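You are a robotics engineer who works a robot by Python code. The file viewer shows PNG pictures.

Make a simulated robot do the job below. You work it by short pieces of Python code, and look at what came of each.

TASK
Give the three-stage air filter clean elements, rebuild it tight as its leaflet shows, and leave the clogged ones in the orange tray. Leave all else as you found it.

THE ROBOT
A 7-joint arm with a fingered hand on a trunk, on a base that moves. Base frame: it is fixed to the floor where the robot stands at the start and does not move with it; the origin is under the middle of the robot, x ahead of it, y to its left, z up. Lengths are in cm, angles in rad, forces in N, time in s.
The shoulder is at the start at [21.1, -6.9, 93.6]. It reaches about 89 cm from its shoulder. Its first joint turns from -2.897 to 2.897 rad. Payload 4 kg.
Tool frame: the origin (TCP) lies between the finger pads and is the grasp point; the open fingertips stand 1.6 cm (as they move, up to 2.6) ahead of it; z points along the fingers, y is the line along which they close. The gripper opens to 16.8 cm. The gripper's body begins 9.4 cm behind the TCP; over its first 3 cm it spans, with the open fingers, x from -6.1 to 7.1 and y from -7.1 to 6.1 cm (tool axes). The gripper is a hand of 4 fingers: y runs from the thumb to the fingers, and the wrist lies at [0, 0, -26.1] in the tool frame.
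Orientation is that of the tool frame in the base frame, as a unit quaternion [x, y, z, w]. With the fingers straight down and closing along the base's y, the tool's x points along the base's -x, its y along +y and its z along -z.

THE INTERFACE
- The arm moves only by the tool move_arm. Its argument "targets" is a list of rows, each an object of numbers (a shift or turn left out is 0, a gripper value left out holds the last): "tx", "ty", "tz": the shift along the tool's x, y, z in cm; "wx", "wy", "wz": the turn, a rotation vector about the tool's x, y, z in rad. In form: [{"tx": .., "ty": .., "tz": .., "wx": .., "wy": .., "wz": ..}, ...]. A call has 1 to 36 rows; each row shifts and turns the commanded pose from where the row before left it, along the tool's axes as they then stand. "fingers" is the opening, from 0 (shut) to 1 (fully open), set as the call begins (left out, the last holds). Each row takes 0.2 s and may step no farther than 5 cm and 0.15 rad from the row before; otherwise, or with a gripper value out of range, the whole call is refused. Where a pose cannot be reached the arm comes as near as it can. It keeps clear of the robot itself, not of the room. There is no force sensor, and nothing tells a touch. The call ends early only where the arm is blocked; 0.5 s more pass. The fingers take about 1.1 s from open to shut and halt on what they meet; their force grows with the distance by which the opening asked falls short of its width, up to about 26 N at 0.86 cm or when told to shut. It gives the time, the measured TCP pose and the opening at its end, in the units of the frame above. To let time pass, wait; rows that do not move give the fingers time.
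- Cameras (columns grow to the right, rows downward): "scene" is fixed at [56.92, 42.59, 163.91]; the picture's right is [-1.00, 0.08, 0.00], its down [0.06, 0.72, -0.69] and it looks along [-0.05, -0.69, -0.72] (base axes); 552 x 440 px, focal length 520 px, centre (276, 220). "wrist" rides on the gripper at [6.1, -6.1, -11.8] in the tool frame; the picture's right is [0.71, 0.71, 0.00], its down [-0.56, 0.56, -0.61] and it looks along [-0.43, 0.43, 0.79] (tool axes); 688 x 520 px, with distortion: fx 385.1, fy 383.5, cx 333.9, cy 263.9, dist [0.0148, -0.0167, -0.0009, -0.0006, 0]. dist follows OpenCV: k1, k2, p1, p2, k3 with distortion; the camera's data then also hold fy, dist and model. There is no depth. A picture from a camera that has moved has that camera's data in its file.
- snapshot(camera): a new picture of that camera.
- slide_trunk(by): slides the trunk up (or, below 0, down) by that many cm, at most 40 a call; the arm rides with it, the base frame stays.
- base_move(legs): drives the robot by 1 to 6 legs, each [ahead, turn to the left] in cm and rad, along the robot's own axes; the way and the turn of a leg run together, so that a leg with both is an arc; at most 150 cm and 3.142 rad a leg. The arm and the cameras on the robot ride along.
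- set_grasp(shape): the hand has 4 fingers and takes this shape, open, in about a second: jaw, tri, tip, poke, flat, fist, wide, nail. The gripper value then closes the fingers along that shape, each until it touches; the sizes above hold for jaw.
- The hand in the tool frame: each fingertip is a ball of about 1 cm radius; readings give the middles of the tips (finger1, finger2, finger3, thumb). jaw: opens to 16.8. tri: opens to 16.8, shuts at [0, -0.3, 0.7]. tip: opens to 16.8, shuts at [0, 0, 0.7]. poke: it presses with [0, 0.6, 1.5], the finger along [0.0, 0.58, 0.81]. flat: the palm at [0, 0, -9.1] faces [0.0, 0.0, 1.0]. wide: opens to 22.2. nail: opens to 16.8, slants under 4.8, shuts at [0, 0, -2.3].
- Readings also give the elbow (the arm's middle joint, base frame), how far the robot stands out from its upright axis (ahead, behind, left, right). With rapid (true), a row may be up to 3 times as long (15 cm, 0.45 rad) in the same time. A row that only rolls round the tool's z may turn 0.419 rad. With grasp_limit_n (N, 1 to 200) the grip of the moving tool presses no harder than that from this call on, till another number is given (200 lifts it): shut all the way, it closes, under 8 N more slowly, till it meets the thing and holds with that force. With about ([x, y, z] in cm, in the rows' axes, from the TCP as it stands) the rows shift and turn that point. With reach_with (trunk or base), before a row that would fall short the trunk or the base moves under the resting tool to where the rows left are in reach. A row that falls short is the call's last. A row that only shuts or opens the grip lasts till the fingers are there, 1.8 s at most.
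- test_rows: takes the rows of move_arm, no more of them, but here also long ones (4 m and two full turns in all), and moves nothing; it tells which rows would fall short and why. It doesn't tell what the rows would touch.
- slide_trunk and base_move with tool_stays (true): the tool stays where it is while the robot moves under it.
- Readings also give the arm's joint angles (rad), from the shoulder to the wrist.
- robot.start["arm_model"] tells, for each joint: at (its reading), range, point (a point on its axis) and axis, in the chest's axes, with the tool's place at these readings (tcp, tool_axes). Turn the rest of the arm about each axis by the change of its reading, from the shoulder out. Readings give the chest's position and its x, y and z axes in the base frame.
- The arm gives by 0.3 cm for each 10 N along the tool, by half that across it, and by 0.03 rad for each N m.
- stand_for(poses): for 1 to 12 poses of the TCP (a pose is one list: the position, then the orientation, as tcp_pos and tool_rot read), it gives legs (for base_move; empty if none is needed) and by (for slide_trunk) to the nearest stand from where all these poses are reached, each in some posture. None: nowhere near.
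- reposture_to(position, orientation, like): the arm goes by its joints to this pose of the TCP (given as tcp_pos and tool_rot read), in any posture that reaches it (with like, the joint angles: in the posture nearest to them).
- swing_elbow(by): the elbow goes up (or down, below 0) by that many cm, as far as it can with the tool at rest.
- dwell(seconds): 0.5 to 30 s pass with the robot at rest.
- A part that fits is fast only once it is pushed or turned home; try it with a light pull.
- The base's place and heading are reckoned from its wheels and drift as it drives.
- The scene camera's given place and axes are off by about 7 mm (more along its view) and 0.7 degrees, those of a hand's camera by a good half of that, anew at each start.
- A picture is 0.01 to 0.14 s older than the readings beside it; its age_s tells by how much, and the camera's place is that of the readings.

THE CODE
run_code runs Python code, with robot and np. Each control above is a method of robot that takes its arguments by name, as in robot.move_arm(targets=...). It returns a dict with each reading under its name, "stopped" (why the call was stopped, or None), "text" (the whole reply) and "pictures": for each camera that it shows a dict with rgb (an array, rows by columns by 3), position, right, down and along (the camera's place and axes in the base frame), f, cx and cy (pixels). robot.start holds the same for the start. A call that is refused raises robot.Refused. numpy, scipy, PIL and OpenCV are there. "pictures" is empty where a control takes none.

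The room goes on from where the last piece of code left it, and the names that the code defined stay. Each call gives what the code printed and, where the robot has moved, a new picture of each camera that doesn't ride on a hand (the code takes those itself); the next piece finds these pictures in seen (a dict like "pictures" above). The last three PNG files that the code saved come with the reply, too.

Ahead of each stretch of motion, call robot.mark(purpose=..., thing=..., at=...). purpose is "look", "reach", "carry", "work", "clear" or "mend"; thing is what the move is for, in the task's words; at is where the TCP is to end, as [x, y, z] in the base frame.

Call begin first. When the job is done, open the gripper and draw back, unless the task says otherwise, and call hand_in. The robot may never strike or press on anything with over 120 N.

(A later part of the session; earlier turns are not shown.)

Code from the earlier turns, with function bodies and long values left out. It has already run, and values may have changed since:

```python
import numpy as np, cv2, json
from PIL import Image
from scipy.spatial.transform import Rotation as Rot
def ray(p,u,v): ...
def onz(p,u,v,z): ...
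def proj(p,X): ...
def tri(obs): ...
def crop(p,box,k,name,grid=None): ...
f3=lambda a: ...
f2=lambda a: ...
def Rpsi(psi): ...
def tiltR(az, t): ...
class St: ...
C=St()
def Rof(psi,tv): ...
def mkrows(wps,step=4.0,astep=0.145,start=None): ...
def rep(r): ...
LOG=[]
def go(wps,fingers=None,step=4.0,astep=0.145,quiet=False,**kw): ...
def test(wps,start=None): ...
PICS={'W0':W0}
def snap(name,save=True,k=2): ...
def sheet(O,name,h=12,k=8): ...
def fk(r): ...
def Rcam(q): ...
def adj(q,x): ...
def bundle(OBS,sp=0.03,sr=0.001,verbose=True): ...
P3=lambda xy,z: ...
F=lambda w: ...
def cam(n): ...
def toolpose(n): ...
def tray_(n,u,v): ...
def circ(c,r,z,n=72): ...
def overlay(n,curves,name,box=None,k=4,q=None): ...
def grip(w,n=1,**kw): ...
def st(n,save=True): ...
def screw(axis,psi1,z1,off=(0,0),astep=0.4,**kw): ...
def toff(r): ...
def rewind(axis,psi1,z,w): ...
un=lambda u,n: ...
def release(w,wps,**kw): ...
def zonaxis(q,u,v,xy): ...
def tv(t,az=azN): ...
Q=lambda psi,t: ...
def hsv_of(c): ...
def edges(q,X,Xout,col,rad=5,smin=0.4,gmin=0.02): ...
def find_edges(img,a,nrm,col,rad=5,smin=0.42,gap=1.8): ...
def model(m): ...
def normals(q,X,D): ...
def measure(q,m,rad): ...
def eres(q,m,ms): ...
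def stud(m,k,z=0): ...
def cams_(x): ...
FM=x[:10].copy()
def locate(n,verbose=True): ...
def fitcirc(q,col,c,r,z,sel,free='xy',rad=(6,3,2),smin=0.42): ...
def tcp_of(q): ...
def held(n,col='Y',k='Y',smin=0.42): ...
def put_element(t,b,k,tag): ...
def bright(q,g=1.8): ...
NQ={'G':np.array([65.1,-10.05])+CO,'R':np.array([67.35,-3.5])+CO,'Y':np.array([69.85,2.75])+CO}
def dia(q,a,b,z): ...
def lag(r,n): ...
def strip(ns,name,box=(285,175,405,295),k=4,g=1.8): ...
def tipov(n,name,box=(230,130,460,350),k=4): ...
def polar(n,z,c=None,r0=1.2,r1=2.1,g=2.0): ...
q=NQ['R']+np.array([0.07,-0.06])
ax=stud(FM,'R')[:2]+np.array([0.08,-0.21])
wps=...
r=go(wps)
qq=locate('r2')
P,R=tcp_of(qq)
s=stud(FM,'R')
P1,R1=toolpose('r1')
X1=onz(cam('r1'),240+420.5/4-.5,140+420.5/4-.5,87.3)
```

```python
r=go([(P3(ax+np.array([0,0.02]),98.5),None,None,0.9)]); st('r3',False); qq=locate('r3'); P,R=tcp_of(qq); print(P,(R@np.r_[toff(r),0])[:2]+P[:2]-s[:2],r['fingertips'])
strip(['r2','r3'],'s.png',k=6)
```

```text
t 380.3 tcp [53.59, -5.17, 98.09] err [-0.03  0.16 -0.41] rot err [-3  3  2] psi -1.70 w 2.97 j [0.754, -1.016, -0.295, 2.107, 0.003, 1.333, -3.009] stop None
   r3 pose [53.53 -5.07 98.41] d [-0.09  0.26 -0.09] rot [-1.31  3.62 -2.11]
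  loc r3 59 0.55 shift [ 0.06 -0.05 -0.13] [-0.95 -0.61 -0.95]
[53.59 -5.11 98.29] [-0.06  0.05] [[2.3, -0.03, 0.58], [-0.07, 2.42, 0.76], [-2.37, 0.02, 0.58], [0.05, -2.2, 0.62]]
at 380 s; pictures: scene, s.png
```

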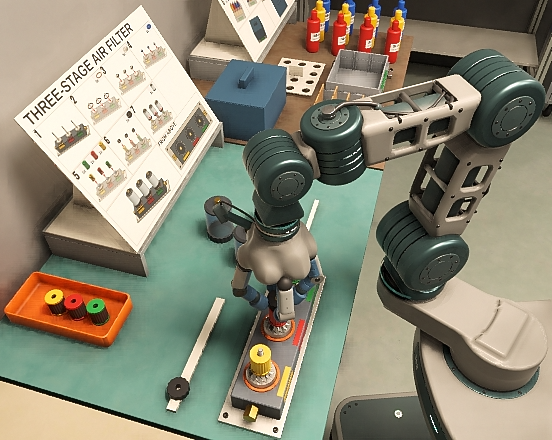

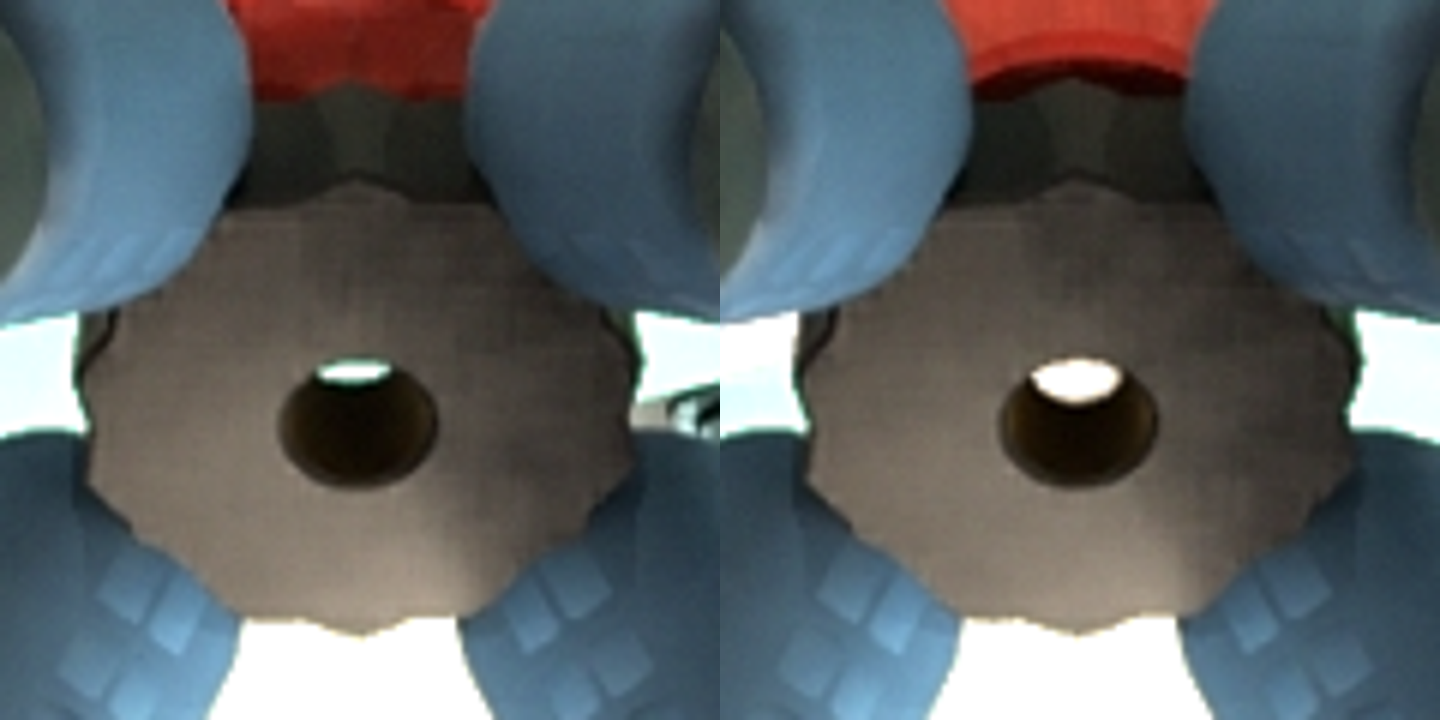

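```python
off=toff(r); ax=np.array([53.59,-5.35])
def tst(axis,psi1,z):
    rows,_=mkrows([(P3(axis,z),psi1)],4,0.41); return robot.test_rows(targets=rows)['text'].split('\n')[0]
for ps in (5.1,5.2,5.3): print(ps,tst(ax,ps,97.9))
print(r["joints allow a turn about the tool's z of"])
robot.mark(purpose='work',thing='black nut for the red element',at=[ax[0],ax[1],97.7])
go([(P3(ax,97.93)-Rpsi(C.psi)@np.r_[off,0],None,None,0.6)])
TOT=0; p0=C.psi
screw(ax,C.psi+0.9,97.9,off,astep=0.15)
r=screw(ax,5.05,97.8,off,astep=0.3,rapid=True); TOT+=C.psi-p0
st('r4',False); print(TOT,lag(r,'r4'),r['fingertips'],r["joints allow a turn about the tool's z of"]); strip(['r3','r4'],'s.png',k=6)
```

```text
5.1 every row is in reach
5.2 every row is in reach
5.3 would fall short: row 18 (row 18: joint 7 at its end (1 is at the shoulder); short by 0.0 cm and 0.105 rad; another posture of the arm reaches the last pose; with reach_with the robot looks for a place from which the rows are in reach)
[6.283, 0.0]
t 381.0 tcp [53.63, -5.19, 97.75] err [-0.07  0.18 -0.18] rot err [-3  0  2] psi -1.70 w 2.97 j [0.757, -1.012, -0.29, 2.115, 0.0, 1.319, -3.012] stop None
t 382.7 tcp [53.58, -5.22, 97.73] err [-0.06  0.23 -0.17] rot err [-2 -1 -4] psi -0.80 w 2.98 j [0.656, -0.869, -0.347, 2.162, -0.003, 1.326, -2.155] stop None
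t 387.2 tcp [53.55, -4.99, 97.62] err [-0.13  0.43 -0.18] rot err [-1  2 -2] psi 5.05 w 3.01 j [-0.269, 0.714, -0.393, 2.203, 0.012, 1.332, 3.023] stop None
   r4 pose [53.59 -5.16 97.85] d [-0.1   0.26  0.05] rot [-4.87  1.84  3.2 ]
6.75 0.002701034618240875 [[2.3, -0.03, 0.58], [0.06, 2.41, 0.61], [-2.37, 0.02, 0.58], [0.05, -2.2, 0.62]] [0.0, -6.283]
at 387 s; pictures: scene, s.png
```

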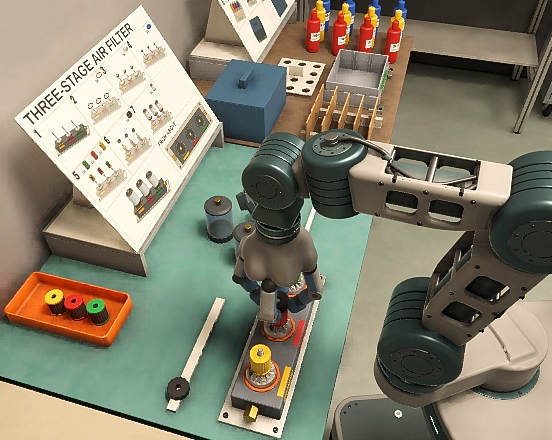

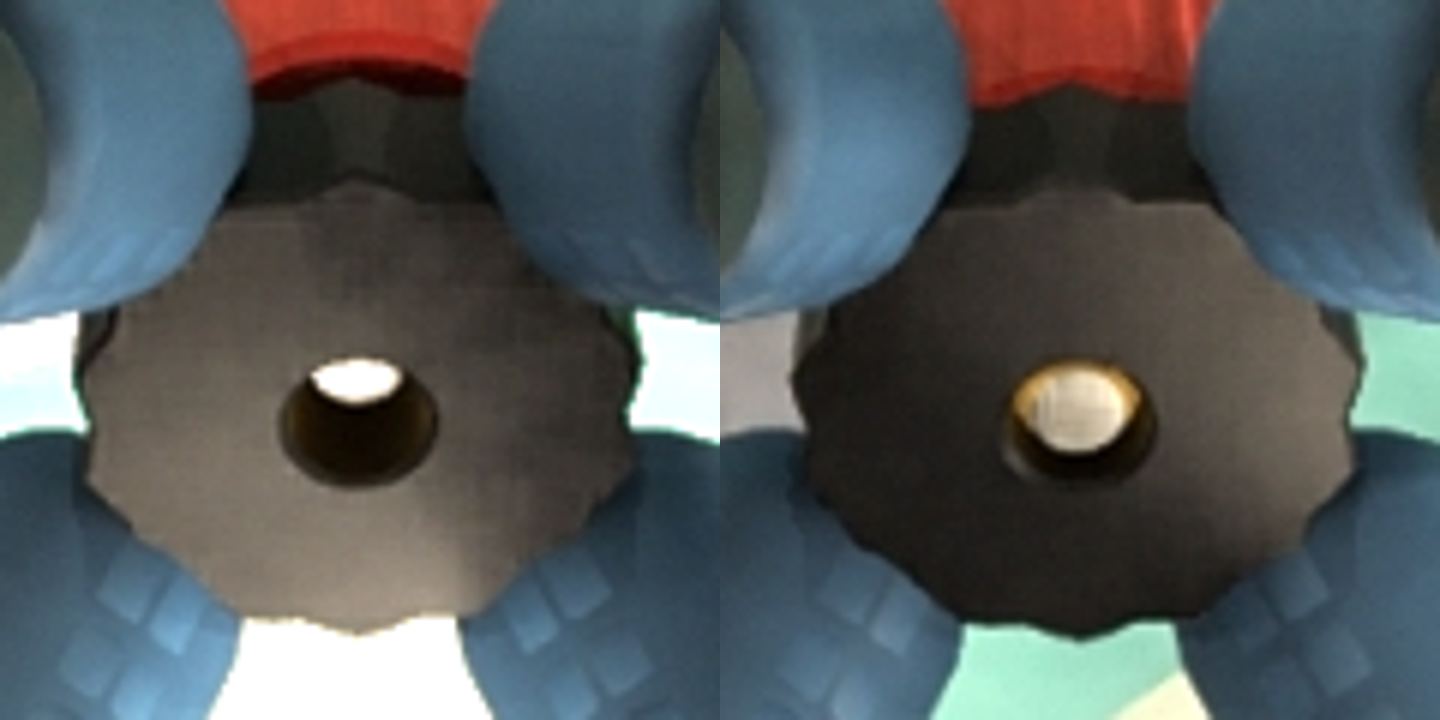

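```python
for ps in (-1.75,-1.8,-1.85): print(ps,tst(ax,ps,97.9))
rewind(ax,-1.72,97.9,4.5); r=grip(0); off=toff(r); p0=C.psi
for ps in (5.1,5.15,5.2): print(ps,tst(ax,ps,97.9))
r=screw(ax,5.12,97.78,off,astep=0.3,rapid=True); TOT+=C.psi-p0
st('r5',False); print(TOT,lag(r,'r5'),r['fingertips']); strip(['r4','r5'],'s.png',k=6)
```

```text
-1.75 every row is in reach
-1.8 every row is in reach
-1.85 would fall short: row 17 (row 17: joint 7 at its end (1 is at the shoulder); short by 0.0 cm and 0.07 rad; another posture of the arm reaches the last pose; with reach_with the robot looks for a place from which the rows are in reach)
t 392.3 tcp [53.38, -4.85, 97.48] err [-0.21  0.5  -0.42] rot err [-6  2 -7] psi -1.72 w 4.54 j [0.785, -1.065, -0.274, 2.112, 0.01, 1.312, -3.023] stop None
t 393.4 tcp [53.36, -5.1, 97.42] err [-0.23  0.25 -0.48] rot err [-7  4 -1] psi -1.72 w 3.04 j [0.784, -1.063, -0.274, 2.114, 0.009, 1.311, -3.019] stop None
  tips [[2.57, -0.05, 0.74], [0.04, 2.26, 0.62], [-2.3, 0.06, 0.65], [0.0, -2.46, 0.61]]
5.1 every row is in reach
5.15 every row is in reach
5.2 every row is in reach
t 398.8 tcp [53.33, -4.98, 97.24] err [-0.22  0.21 -0.54] rot err [-2 -1  4] psi 5.12 w 3.08 j [-0.449, 0.988, -0.311, 2.149, -0.007, 1.306, 3.023] stop None
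   r5 pose [53.46 -5.07 97.33] d [-0.09  0.12 -0.45] rot [ 3.17  0.39 -2.01]
13.59 -0.0029132550984886938 [[2.57, -0.05, 0.74], [-0.07, 2.15, 0.53], [-2.3, 0.06, 0.65], [0.0, -2.46, 0.61]]
at 399 s; pictures: scene, s.png
```

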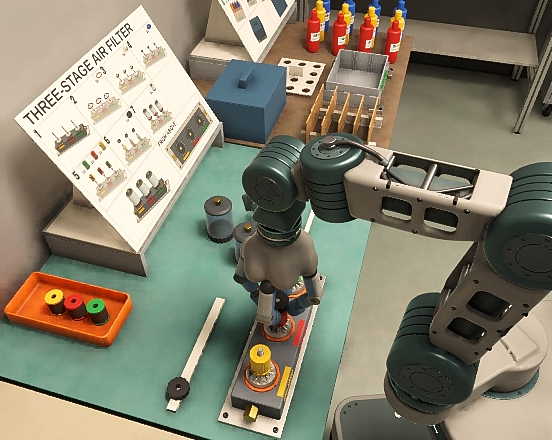

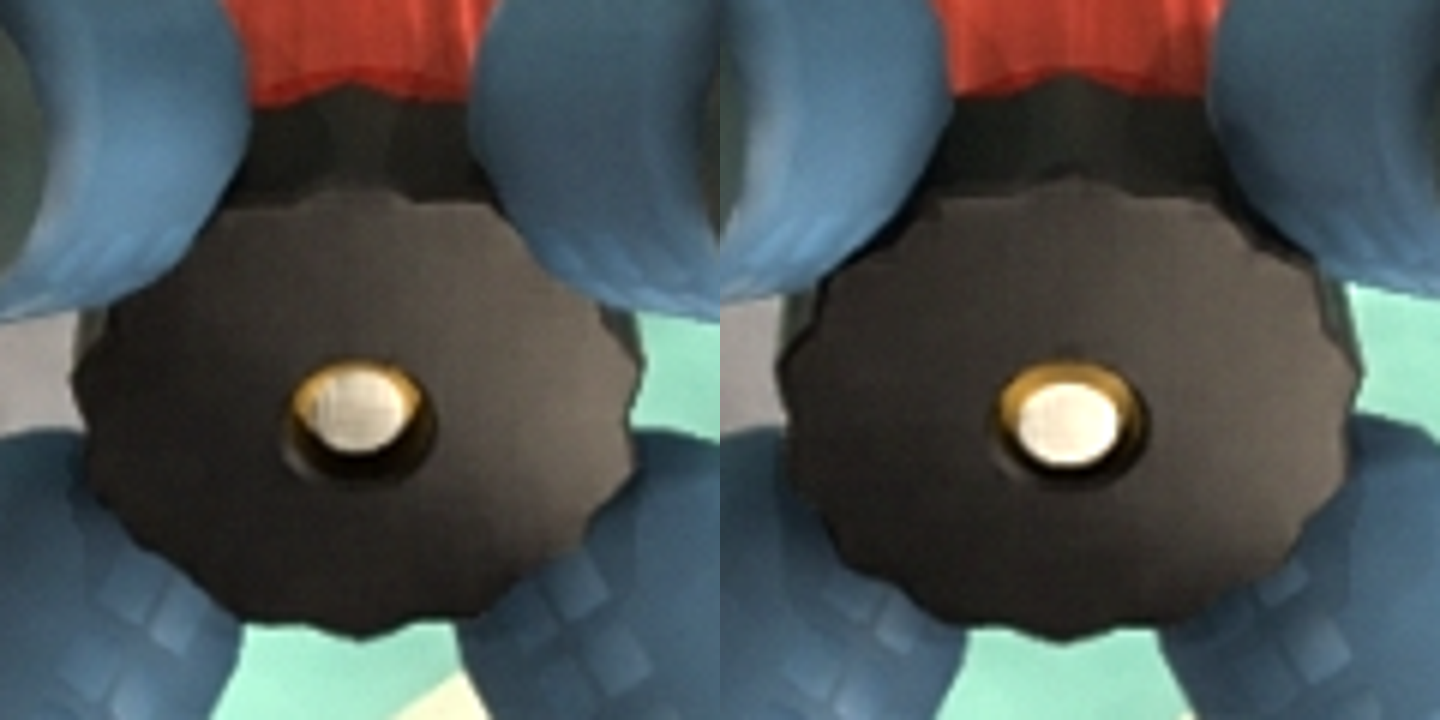

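```python
rewind(ax,-1.75,98.05,4.5); r=grip(0); off=toff(r); p0=C.psi
for ps in (5.1,5.15,5.2): print(ps,tst(ax,ps,97.9))
r=screw(ax,p0+(19.9-TOT),97.93,off,astep=0.3,rapid=True); TOT+=C.psi-p0
st('r6',False); print(TOT,lag(r,'r6'),r['fingertips']); strip(['r5','r6'],'s.png',k=6)
```

```text
t 404.6 tcp [53.37, -5.13, 97.43] err [-0.22  0.22 -0.62] rot err [-5 -3 -2] psi -1.75 w 4.65 j [0.934, -1.236, -0.19, 2.035, -0.014, 1.302, -3.005] stop None
t 405.7 tcp [53.32, -5.13, 97.42] err [-0.27  0.22 -0.63] rot err [-5 -3 -1] psi -1.75 w 3.3 j [0.934, -1.232, -0.192, 2.037, -0.019, 1.302, -3.002] stop None
  tips [[2.49, -0.04, 0.61], [-0.01, 2.35, 0.74], [-2.42, 0.02, 0.55], [-0.05, -2.59, 0.76]]
5.1 every row is in reach
5.15 every row is in reach
5.2 every row is in reach
t 410.6 tcp [52.94, -5.15, 97.4] err [-0.53  0.18 -0.53] rot err [-4 -5  5] psi 4.56 w 3.36 j [0.178, -0.047, -0.504, 2.288, -0.014, 1.363, 2.88] stop None
   r6 pose [52.99 -5.27 97.63] d [-0.47  0.07 -0.3 ] rot [ 3.8   4.26 -3.81]
19.9 -0.004472473299951551 [[2.03, -0.04, 0.49], [0.0, 1.52, 0.17], [-1.91, -0.04, 0.3], [-0.01, -2.46, 0.55]]
at 411 s; pictures: scene, s.png
```

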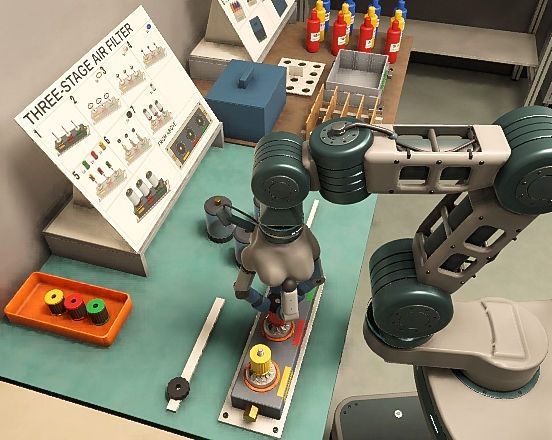

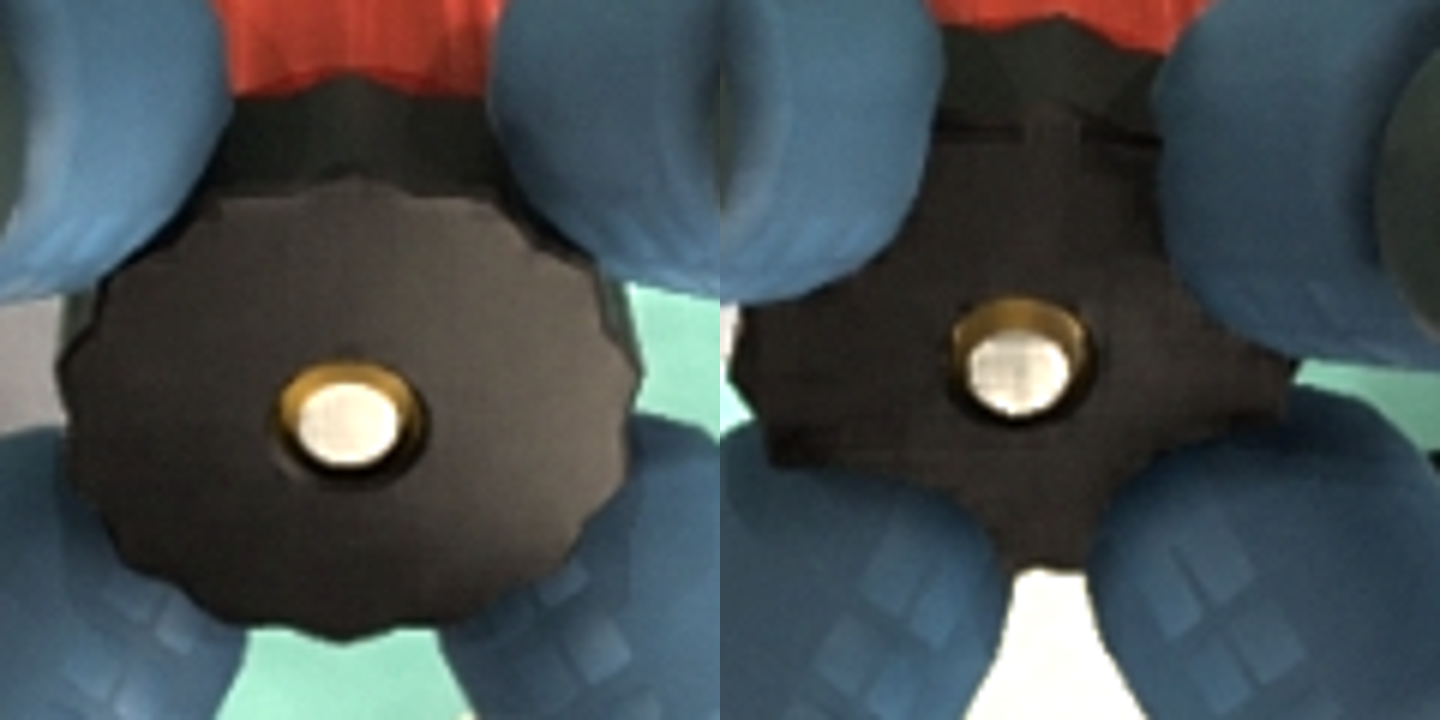

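```python
print(r['text'])
for n in ['r3','r4','r5','r6']:
    qq=locate(n); P,R=tcp_of(qq); print(n,P,'vs stud',P[:2]-s[:2],'vs cmd',P-PICS[n]['cp'],Rot.from_matrix(R@PICS[n]['cR'].T).as_rotvec()*1000)
for l in LOG[-6:]: print(l[0],round(l[1],2),l[3]['tcp_pos'],l[3]['robot x, y, heading'],l[3]['chest position'])
Image.fromarray(PICS['r6']['rgb']).resize((1376,1040),Image.BICUBIC).save('r6.png')
```

```text
clock: 410.6
tcp_pos: [52.94, -5.15, 97.4]
tool_rot: [0.757, -0.653, -0.003, 0.0]
grip_width: 3.36
shape: jaw
fingertips: [[2.03, -0.04, 0.49], [0.0, 1.52, 0.17], [-1.91, -0.04, 0.3], [-0.01, -2.46, 0.55]]
joint angles: [0.178, -0.047, -0.504, 2.288, -0.014, 1.363, 2.88]
elbow: [24.76, -1.61, 126.15]
joints allow a turn about the tool's z of: [0.349, -6.283]
trunk travel left (down, up): [-49.8, 9.2]
robot x, y, heading: [12.14, 0.47, 0.001]
stands out: [50.5, 25.5, 26.7, 26.7]
chest position: [11.61, -0.07, 101.5]
chest axes: [[1.0, 0.0017, 0.001], [-0.0017, 1.0, 0.0003], [-0.001, -0.0003, 1.0]]
  loc r3 59 0.55 shift [ 0.06 -0.05 -0.13] [-0.95 -0.61 -0.95]
r3 [53.59 -5.11 98.29] vs stud [0.05 0.03] vs cmd [-0.03  0.22 -0.21] [ 0.12  3.73 -1.74]
  loc r4 44 0.33 shift [ 0.03 -0.01 -0.02] [-0.38  0.24 -0.53]
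r4 [53.61 -5.17 97.83] vs stud [ 0.07 -0.03] vs cmd [-0.07  0.25  0.03] [-4.47  1.88  3.77]
  loc r5 39 0.44 shift [0.01 0.05 0.08] [-0.08  0.17  0.33]
r5 [53.46 -5.02 97.4 ] vs stud [-0.08  0.12] vs cmd [-0.09  0.17 -0.38] [ 3.13  0.73 -2.17]
  loc r6 62 0.64 shift [ 0.08  0.06 -0.01] [-0.68 -0.27  0.06]
r6 [53.07 -5.2  97.62] vs stud [-0.48 -0.06] vs cmd [-0.4   0.13 -0.31] [ 4.34  4.7  -4.02]
[53.62 -5.33 98.5 ] -1.7 [53.59, -5.17, 98.09] [12.14, 0.47, 0.001] [11.75, -0.08, 101.46]
[53.7  -5.37 97.93] -1.7 [53.63, -5.19, 97.75] [12.14, 0.47, 0.001] [11.73, -0.07, 101.47]
[53.64 -5.45 97.9 ] -0.8 [53.58, -5.22, 97.73] [12.15, 0.47, 0.001] [11.74, -0.1, 101.46]
[53.68 -5.42 97.8 ] 5.05 [53.55, -4.99, 97.62] [12.15, 0.47, 0.001] [11.71, -0.05, 101.33]
[53.55 -5.19 97.78] 5.12 [53.33, -4.98, 97.24] [12.15, 0.47, 0.001] [11.75, -0.09, 101.28]
[53.47 -5.33 97.93] 4.56 [52.94, -5.15, 97.4] [12.14, 0.47, 0.001] [11.61, -0.07, 101.5]
at 411 s; pictures: r6.png
```

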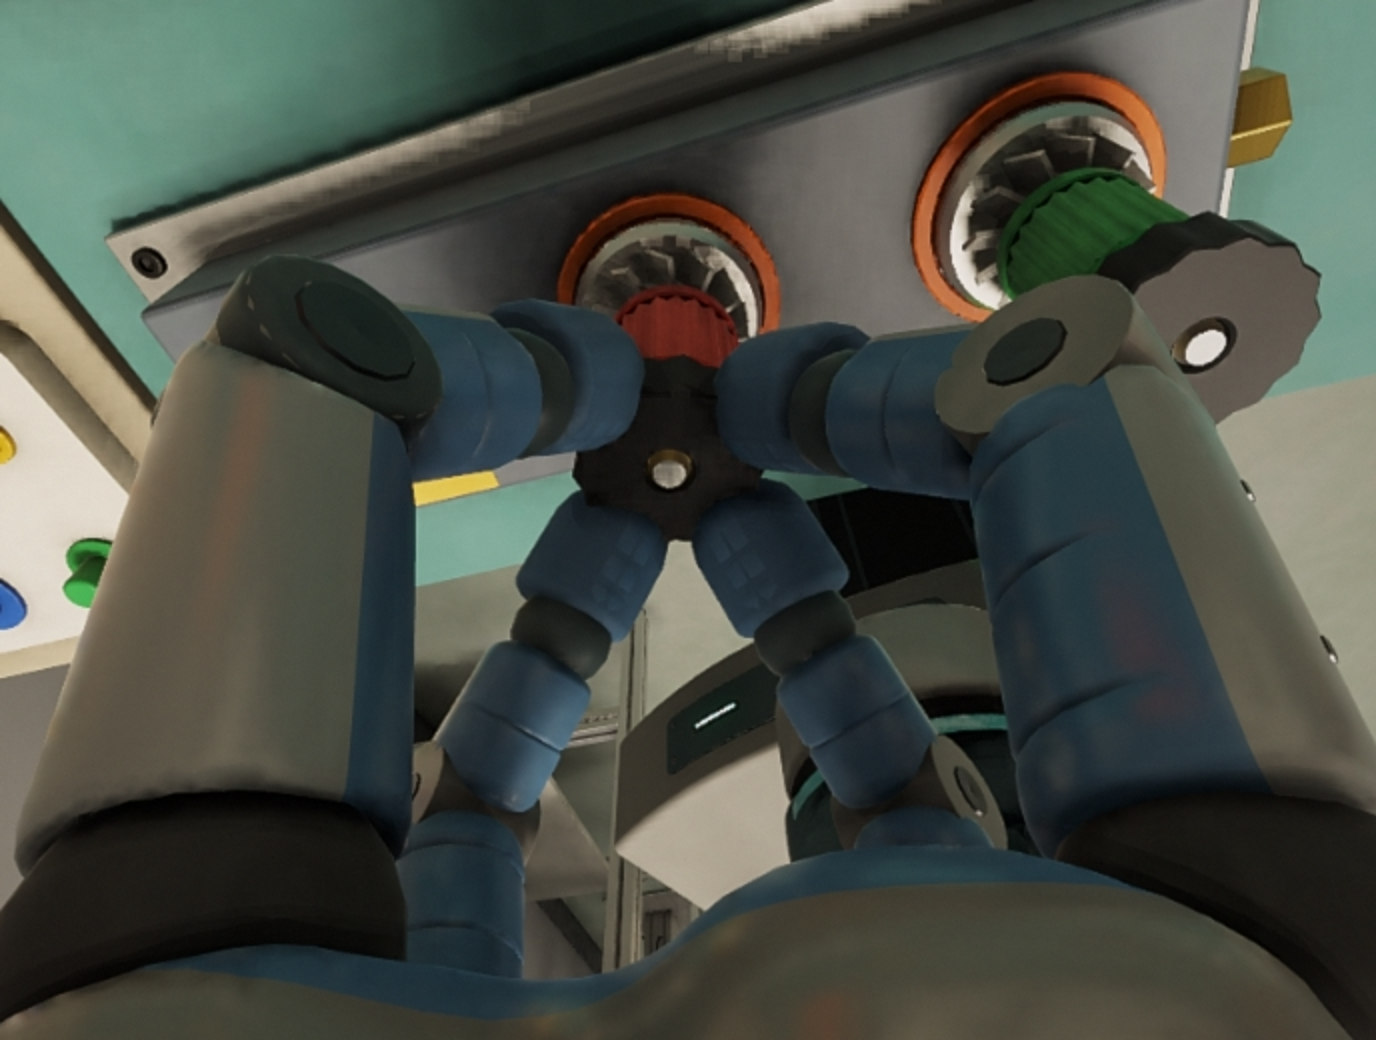

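```python
p0=C.psi; ax=np.array([53.9,-5.32])
r=screw(ax,5.05,97.93,(0,0),astep=0.15); TOT+=C.psi-p0
st('r7',False); print(TOT,lag(r,'r7'),r['fingertips']); P,R=tcp_of(locate('r7')); print(P,P[:2]-s[:2]); strip(['r6','r7'],'s.png',k=6)
Image.fromarray(np.vstack([polar(n,97.65,'R') for n in ['r6','r7']])).save('pol.png')
```

```text
t 411.9 tcp [53.08, -5.03, 97.46] err [-0.82  0.29 -0.47] rot err [ 1 -2  1] psi 5.05 w 3.36 j [-0.281, 0.738, -0.398, 2.217, 0.003, 1.325, 3.023] stop None
   r7 pose [53.21 -5.04 97.62] d [-0.69  0.28 -0.31] rot [-0.    2.77 -3.68]
20.39 -0.0021353204464692552 [[2.03, -0.04, 0.49], [0.01, 1.65, 0.29], [-1.91, -0.04, 0.3], [0.01, -2.4, 0.47]]
  loc r7 50 0.29 shift [-0.01  0.06  0.02] [-0.48  1.44 -1.24]
[53.18 -4.99 97.65] [-0.36  0.15]
at 412 s; pictures: scene, s.png, pol.png
```

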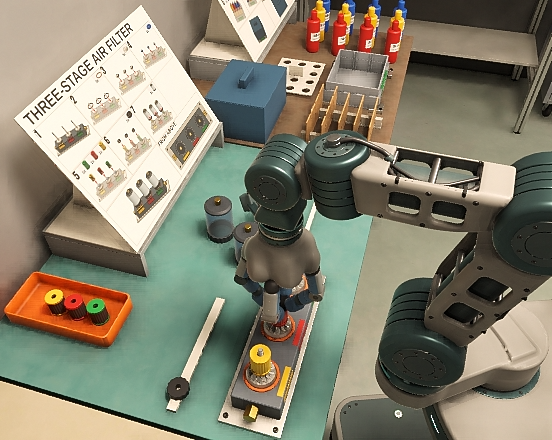

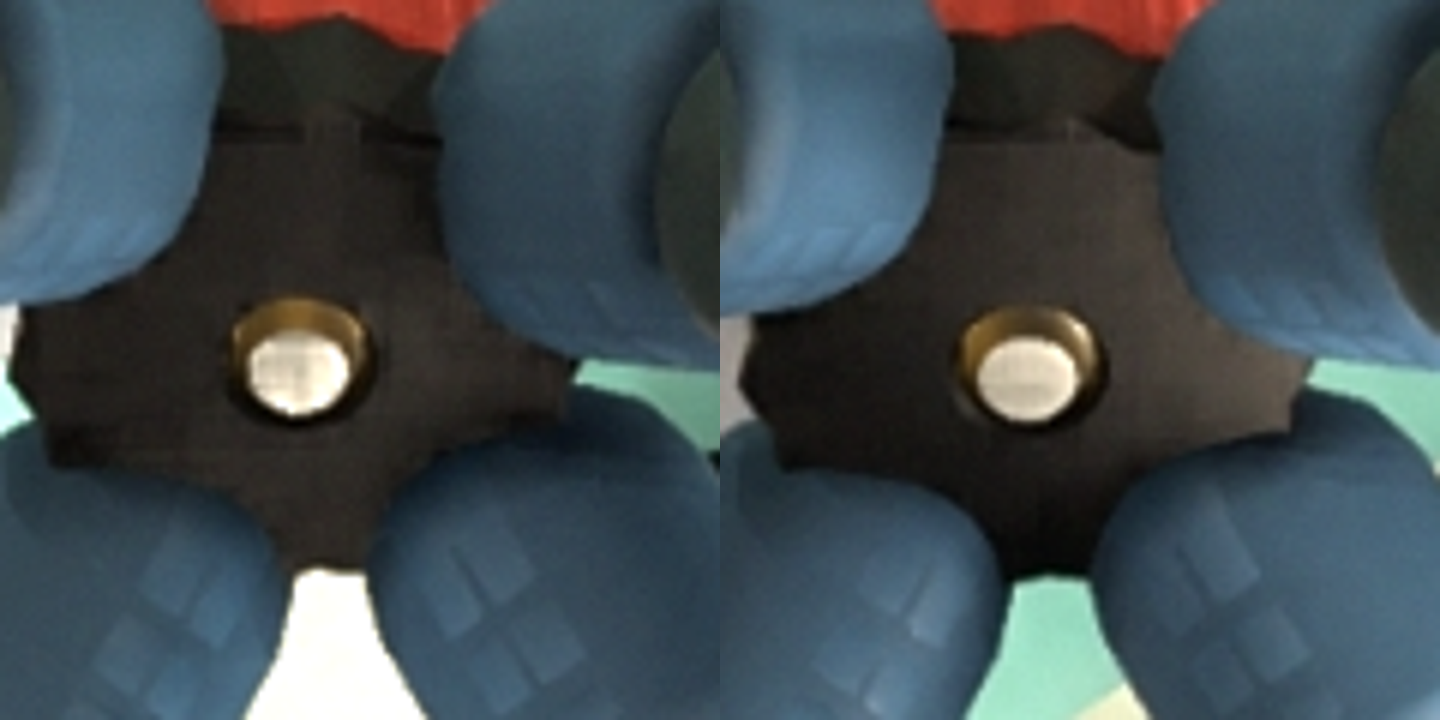

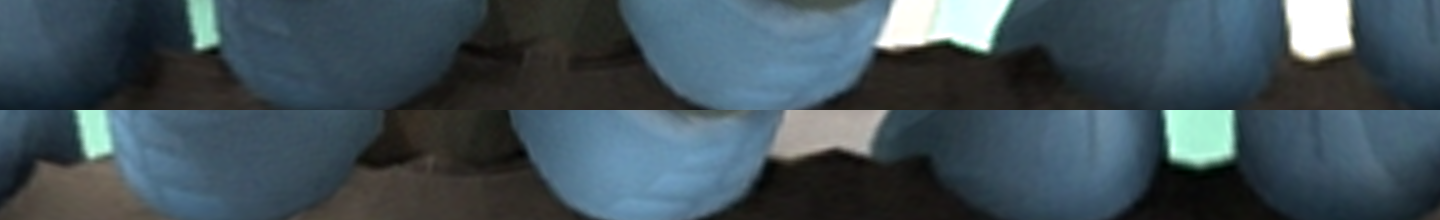

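```python
for n,q in PICS.items():
    if 'cp' in q and 96.5<q['cp'][2]<102:
        for k in 'GRY':
            if np.linalg.norm(q['cp'][:2]-stud(FM,k)[:2])<1: print(n,k,np.round(q['cp'],2),round(float(np.abs(np.array(q['tips'])[:,:2]).max(1).mean()),2),end=' | ')
print()
```

```text
b1 Y [56.8   3.26 97.9 ] 4.78 | b2 Y [56.8   3.26 97.9 ] 3.34 | b3 Y [56.8   3.26 98.  ] 3.31 | b4 Y [56.65  3.03 98.35] 3.31 | b5 Y [56.81  3.31 98.45] 3.32 | b6 Y [56.68  3.2  98.4 ] 4.08 | b7 Y [56.82  3.09 98.85] 3.31 | b8 Y [56.57  3.34 98.9 ] 3.28 | b9 Y [56.74  3.17 98.6 ] 3.31 | b10 Y [56.72  3.18 99.05] 3.31 | d2 R [53.49 -5.33 98.2 ] 3.36 | d3 R [53.32 -5.34 98.55] 3.33 | d4 R [53.47 -5.25 98.4 ] 3.48 | d5 R [53.18 -5.24 98.95] 3.27 | d6 R [53.38 -5.29 99.8 ] 3.27 | e2 G [ 50.58 -13.85  98.2 ] 3.28 | e3 G [ 50.59 -13.85  98.55] 3.3 | e4 G [ 50.55 -13.76  98.4 ] 3.29 | e5 G [ 50.56 -13.74  99.  ] 3.3 | f1 G [ 50.55 -13.76 101.5 ] 3.31 | f2 G [ 50.55 -13.76  97.7 ] 3.31 | f3 G [ 50.41 -13.81  97.9 ] 2.56 | f4 G [ 50.41 -13.81  98.2 ] 2.36 | f5 G [ 50.41 -13.81  98.3 ] 2.37 | f6 G [ 50.43 -13.8   98.05] 2.6 | f7 G [ 50.43 -13.8   98.5 ] 2.41 | f8 G [ 50.43 -13.8   98.5 ] 2.36 | f9 G [ 50.43 -13.8   98.15] 2.37 | f10 G [ 50.43 -13.8   98.65] 2.38 | h1 R [53.66 -5.37 97.9 ] 3.23 | h2 R [53.66 -5.37 97.9 ] 2.39 | h3 R [53.66 -5.37 98.1 ] 2.39 | h4 R [53.62 -5.36 98.15] 2.49 | h5 R [53.62 -5.36 98.65] 2.38 | i1 Y [56.78  3.12 97.9 ] 3.2 | i2 Y [56.78  3.12 97.9 ] 2.38 | i3 Y [56.78  3.12 98.1 ] 2.34 | i4 Y [56.78  3.12 98.05] 2.33 | i5 Y [56.78  3.12 98.55] 2.33 | j0 Y [ 56.8   3.1 101.5] 3.19 | k2 Y [ 56.68   2.88 100.8 ] 2.13 | k4 Y [ 56.72   2.88 100.8 ] 3.18 | n3a R [ 53.67  -5.4  100.84] 2.17 | o3 G [ 50.24 -13.82 100.95] 2.19 | p2 G [ 50.42 -13.77 100.2 ] 2.36 | p3 G [ 50.48 -13.77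  98.5 ] 2.36 | p4 G [ 50.48 -13.77  98.  ] 2.33 | p5 G [ 50.48 -13.77  97.88] 2.33 | p6 G [ 50.45 -13.78  97.8 ] 2.34 | p7 G [ 50.45 -13.78  97.72] 2.35 | p80 G [ 50.45 -13.78  97.72] 2.02 | p81 G [ 50.45 -13.78  97.72] 2.02 | p82 G [ 50.45 -13.78  97.72] 2.02 | p83 G [ 50.45 -13.78  97.72] 2.02 | p9 G [ 50.45 -13.78  97.85] 3.18 | p10 G [ 50.45 -13.78  97.85] 2.36 | p110 G [ 50.45 -13.78  97.8 ] 2.33 | p111 G [ 50.45 -13.78  97.8 ] 2.33 | p112 G [ 50.45 -13.78  97.8 ] 2.35 | p113 G [ 50.45 -13.78  97.8 ] 1.97 | p120 G [ 50.45 -13.78  97.8 ] 1.97 | p121 G [ 50.45 -13.78  97.8 ] 1.97 | p130 G [ 50.45 -13.78  97.8 ] 1.97 | p131 G [ 50.45 -13.78  97.8 ] 1.97 | p132 G [ 50.45 -13.78  97.8 ] 1.98 | r2 R [ 53.62  -5.35 100.2 ] 2.32 | r3 R [53.62 -5.33 98.5 ] 2.32 | r4 R [53.68 -5.42 97.8 ] 2.32 | r5 R [53.55 -5.19 97.78] 2.37 | r6 R [53.47 -5.33 97.93] 1.98 | r7 R [53.9  -5.32 97.93] 2.0 | 
at 412 s; pictures: none, as the robot has not moved
```

```python
def rect(n,k,half=0.8,N=360,z=97.75,g=2.2):
    q=locate(n,False); c=stud(FM,k)[:2]; d=q['position'][:2]-c; d/=np.linalg.norm(d); e=np.array([d[1],-d[0]])
    a=np.linspace(-half,half,N); XY=c+a[None,:,None]*e-a[:,None,None]*d
    uv=proj(q,np.concatenate([XY,np.full((N,N,1),z)],-1).reshape(-1,3)).reshape(N,N,2).astype(np.float32)
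    im=cv2.remap(bright(q,g)['rgb'],uv[...,0],uv[...,1],cv2.INTER_CUBIC).copy()
    im[N//2,::6]=(255,0,255); im[::6,N//2]=(255,0,255)
    cv2.putText(im,n,(5,20),0,0.7,(255,255,0),2); return im
L=[('f3','G'),('h1','R'),('h2','R'),('i2','Y'),('p5','G'),('p6','G'),('p10','G'),('p132','G'),('r4','R'),('r5','R'),('r6','R'),('r7','R')]
ims=[rect(*l) for l in L]
Image.fromarray(np.vstack([np.hstack(ims[i:i+4]) for i in (0,4,8)])).save('rect.png')
```

```text
at 412 s; pictures: rect.png
```

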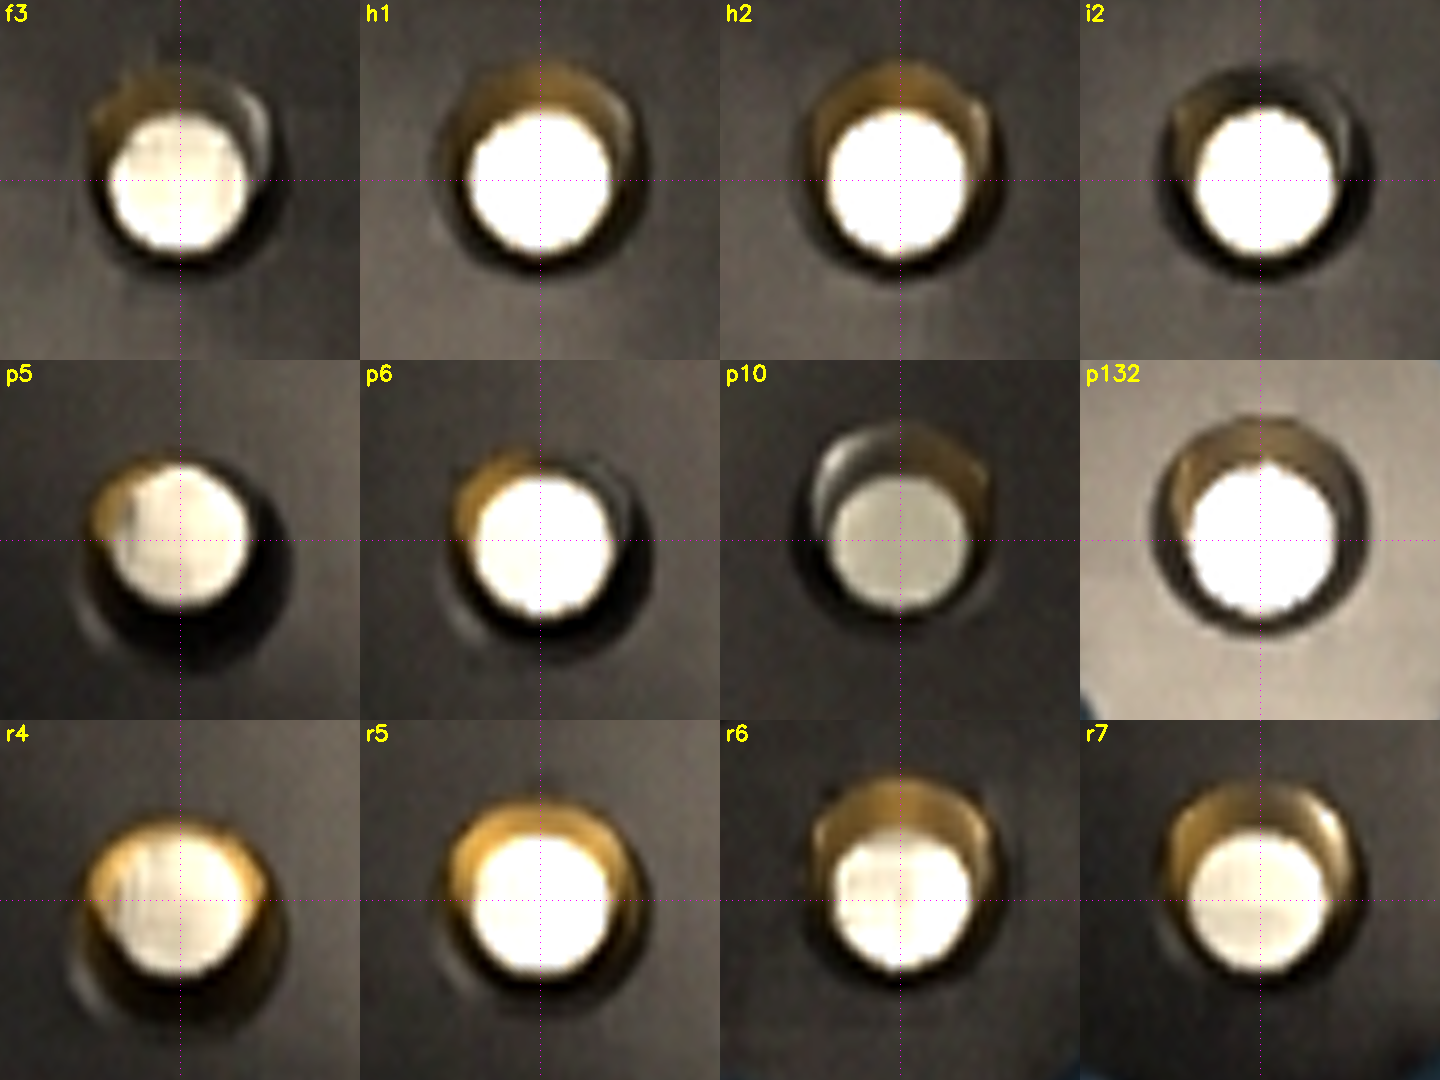

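```python
ax=np.array([53.7,-5.35])
r=rewind(ax,2.2,98.0,4.5); st('r8',False); P,R=tcp_of(locate('r8')); print(P,P[:2]-s[:2],lag(r,'r8'))
Image.fromarray(np.hstack([rect('h1','R'),rect('r7','R'),rect('r8','R')])).save('rect.png')
```

```text
t 416.7 tcp [53.41, -5.03, 97.33] err [-0.29  0.32 -0.67] rot err [ -4  -2 -10] psi 2.20 w 4.4 j [0.134, 0.005, -0.492, 2.286, 0.017, 1.347, 0.466] stop None
   r8 pose [53.64 -5.07 97.54] d [-0.06  0.28 -0.46] rot [-4.64  1.4   9.8 ]
  loc r8 95 0.41 shift [-0.    0.02 -0.05] [-1.3  -0.94 -2.52]
[53.63 -5.07 97.5 ] [0.09 0.07] 0.009825975046440134
at 417 s; pictures: scene, rect.png
```

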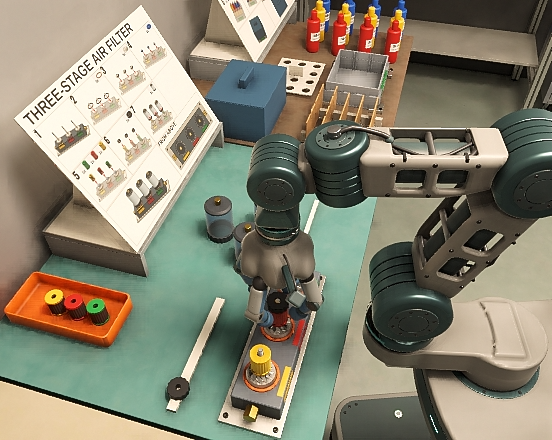

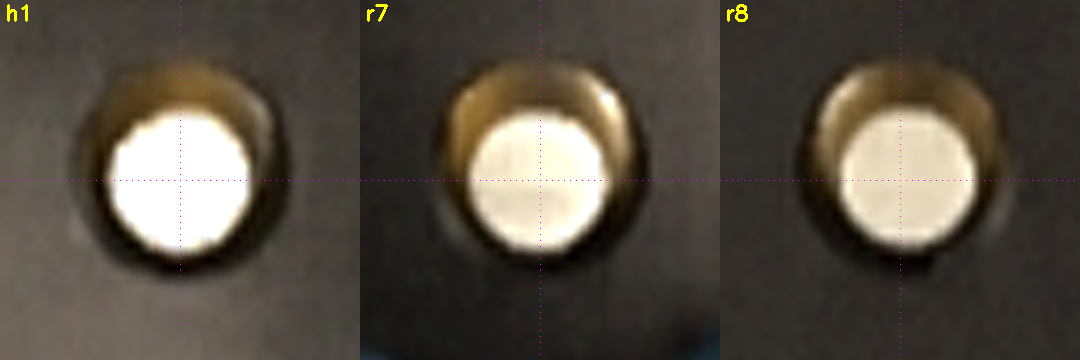

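```python
r=grip(0); snap('r9',False); print(lag(r,'r9')); off=toff(r); p0=C.psi
ax=C.p[:2]+(Rpsi(C.psi)@np.r_[off,0])[:2]
r=screw(ax,C.psi+0.3,98.0,off,astep=0.15); snap('r10',False); print(TOT+C.psi-p0,lag(r,'r10'),r['fingertips'])
Image.fromarray(np.vstack([polar(n,97.65,'R') for n in ['r8','r9','r10']])).save('pol.png')
```

```text
t 417.8 tcp [53.6, -4.95, 97.29] err [-0.1   0.4  -0.71] rot err [-4 -2 -7] psi 2.20 w 3.07 j [0.131, 0.007, -0.49, 2.285, 0.012, 1.347, 0.473] stop None
  tips [[1.81, -0.11, 0.51], [-0.01, 2.08, 0.53], [-2.22, 0.06, 0.52], [-0.1, -2.05, 0.51]]
0.0077153004688865386
t 418.8 tcp [53.93, -4.73, 97.84] err [ 0.18  0.66 -0.16] rot err [ -8  10 -29] psi 2.50 w 3.11 j [0.082, 0.106, -0.49, 2.267, -0.023, 1.351, 0.735] stop None
20.69 0.028385030743914005 [[1.2, -0.06, 0.02], [-0.03, 1.93, 0.39], [-2.69, -0.07, 0.74], [-0.01, -1.95, 0.44]]
at 419 s; pictures: scene, pol.png
```

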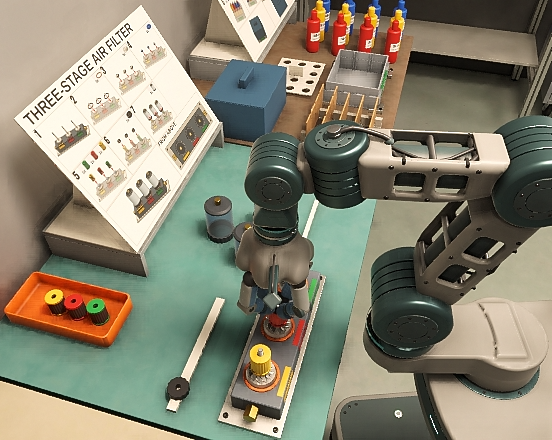

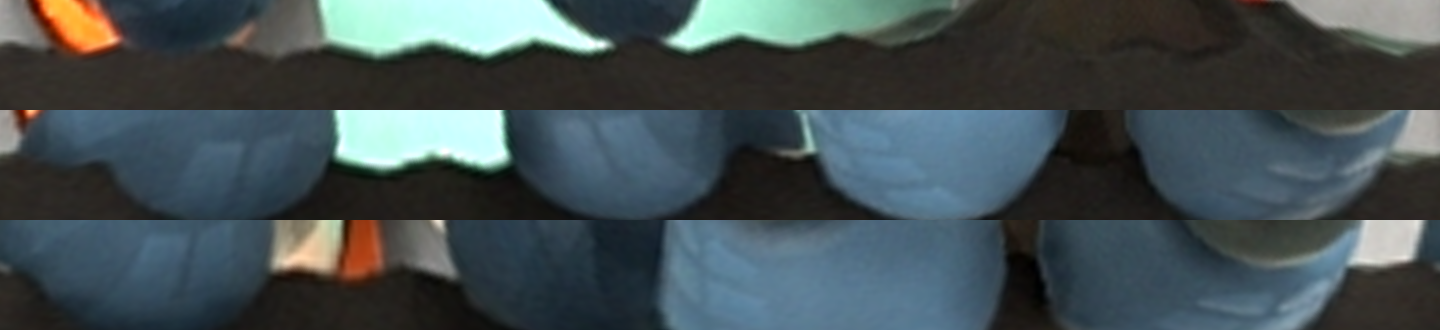

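```python
Image.fromarray(bright(PICS['r10'],1.5)['rgb']).resize((1376,1040),Image.BICUBIC).save('r10.png')
for n in ['r8','r9','r10']:
    P,R=tcp_of(locate(n)); print(n,P,P[:2]-s[:2],Rot.from_matrix(R@PICS[n]['cR'].T).as_rotvec()*1000)
print(r['text'])
```

```text
loc r8 95 0.41 shift [-0.    0.02 -0.05] [-1.3  -0.94 -2.52]
r8 [53.63 -5.07 97.5 ] [0.09 0.07] [-6.3   3.46 11.2 ]
  loc r9 74 0.31 shift [-0.02 -0.04 -0.03] [-0.15  0.67 -1.32]
r9 [53.77 -4.77 97.58] [0.23 0.38] [-6.45  1.5   9.72]
  loc r10 80 0.34 shift [ 0.07 -0.03 -0.01] [-4.63 -0.12 -0.35]
r10 [54.03 -4.67 97.99] [0.49 0.47] [ -3.29 -10.6   27.83]
clock: 418.8
tcp_pos: [53.93, -4.73, 97.84]
tool_rot: [0.944, 0.329, 0.006, 0.002]
grip_width: 3.11
shape: jaw
fingertips: [[1.2, -0.06, 0.02], [-0.03, 1.93, 0.39], [-2.69, -0.07, 0.74], [-0.01, -1.95, 0.44]]
joint angles: [0.082, 0.106, -0.49, 2.267, -0.023, 1.351, 0.735]
elbow: [25.45, 0.31, 126.11]
joints allow a turn about the tool's z of: [2.618, -4.189]
trunk travel left (down, up): [-49.8, 9.2]
robot x, y, heading: [12.15, 0.47, 0.001]
stands out: [48.3, 25.5, 26.7, 26.7]
chest position: [11.74, 0.11, 101.46]
chest axes: [[1.0, 0.0013, 0.0], [-0.0013, 1.0, -0.001], [0.0, 0.001, 1.0]]
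at 419 s; pictures: r10.png
```

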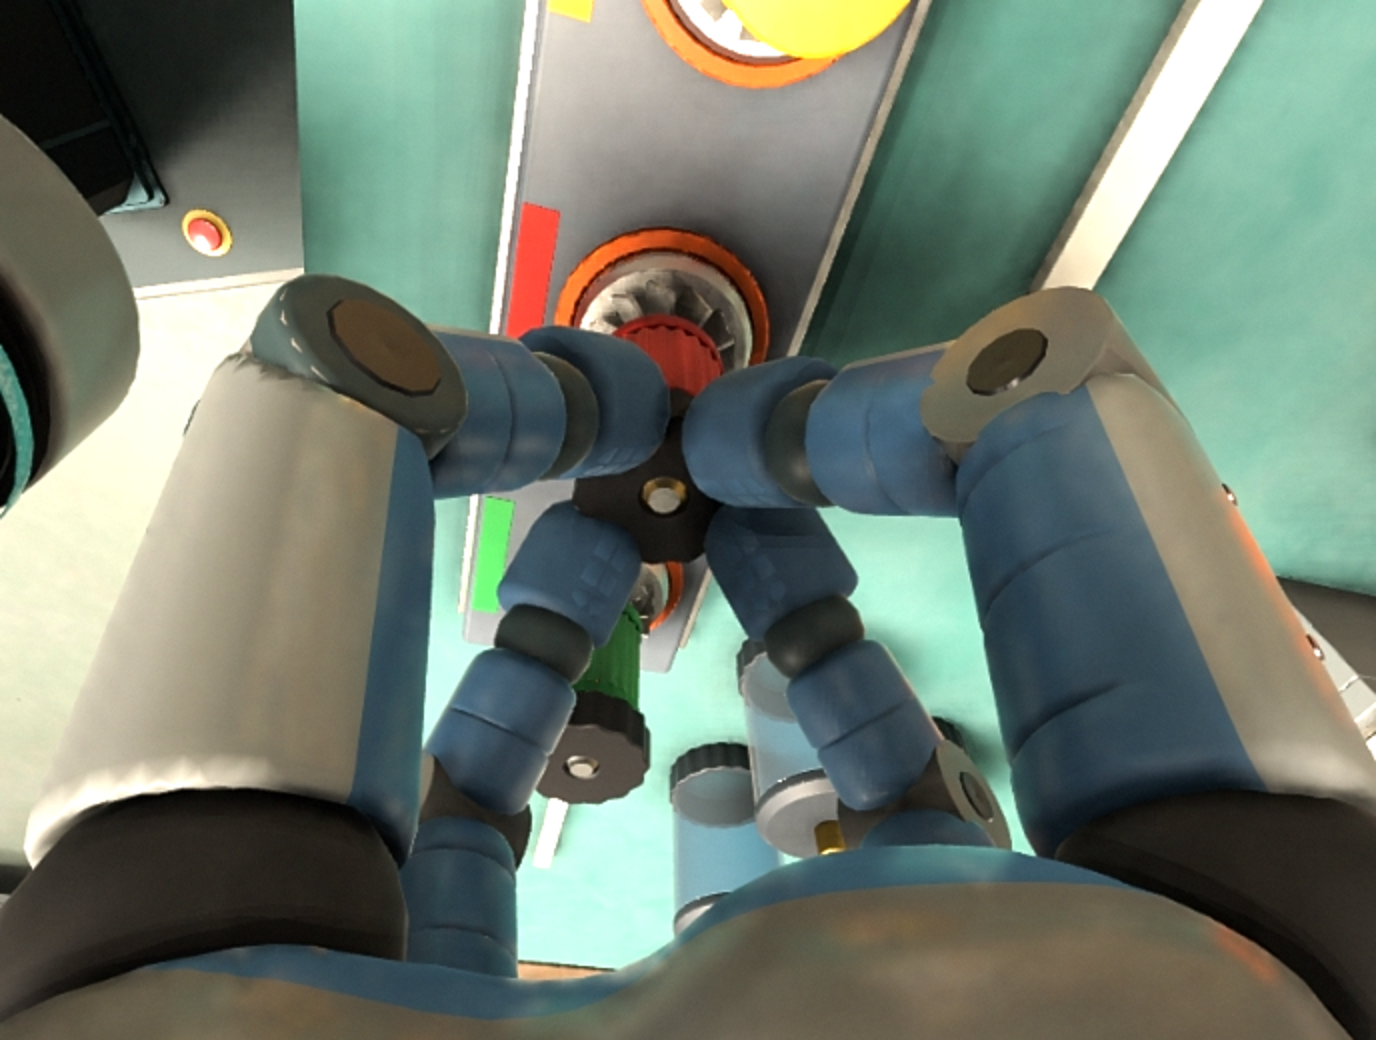

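```python
q=NQ['Y']; ax=C.p[:2].copy()
wps=[(P3(ax,101.0),C.psi),(P3(ax+0.25*(q-ax),102.3),1.9),(P3(ax+0.7*(q-ax),100.8),0.8),(P3(ax+0.95*(q-ax),95.5),0.0),(P3(q,91.2),-0.42)]
print(test(wps))
robot.mark(purpose='clear',thing='black nut on the red element',at=[ax[0],ax[1],101.0])
release(4.6,wps[:1],n=2)
robot.mark(purpose='reach',thing='black nut for the yellow element',at=[q[0],q[1],87.6])
go(wps[1:]); st('y0')
```

```text
every row is in reach
fingertips at the last pose, as now bent (base frame): [[68.5, 2.4, 90.5], [68.9, 4.6, 90.1], [72.1, 4.0, 89.8], [70.4, 1.1, 90.1]]
t 420.5 tcp [53.68, -4.9, 100.4] err [-0.07  0.49 -0.6 ] rot err [ 1 -4 -1] psi 2.50 w 4.61 j [0.079, 0.101, -0.49, 2.18, 0.024, 1.454, 0.724] stop None
t 425.3 tcp [69.67, 2.83, 90.44] err [-0.23  0.3  -0.76] rot err [ 1  6 -5] psi -0.42 w 4.57 j [0.319, -0.538, 0.248, 1.78, 0.002, 1.119, -1.778] stop None
   y0 pose [69.78  2.79 90.51] d [-0.12  0.26 -0.69] rot [-4.69  4.99  5.6 ]
at 425 s; pictures: scene, y0.png
```

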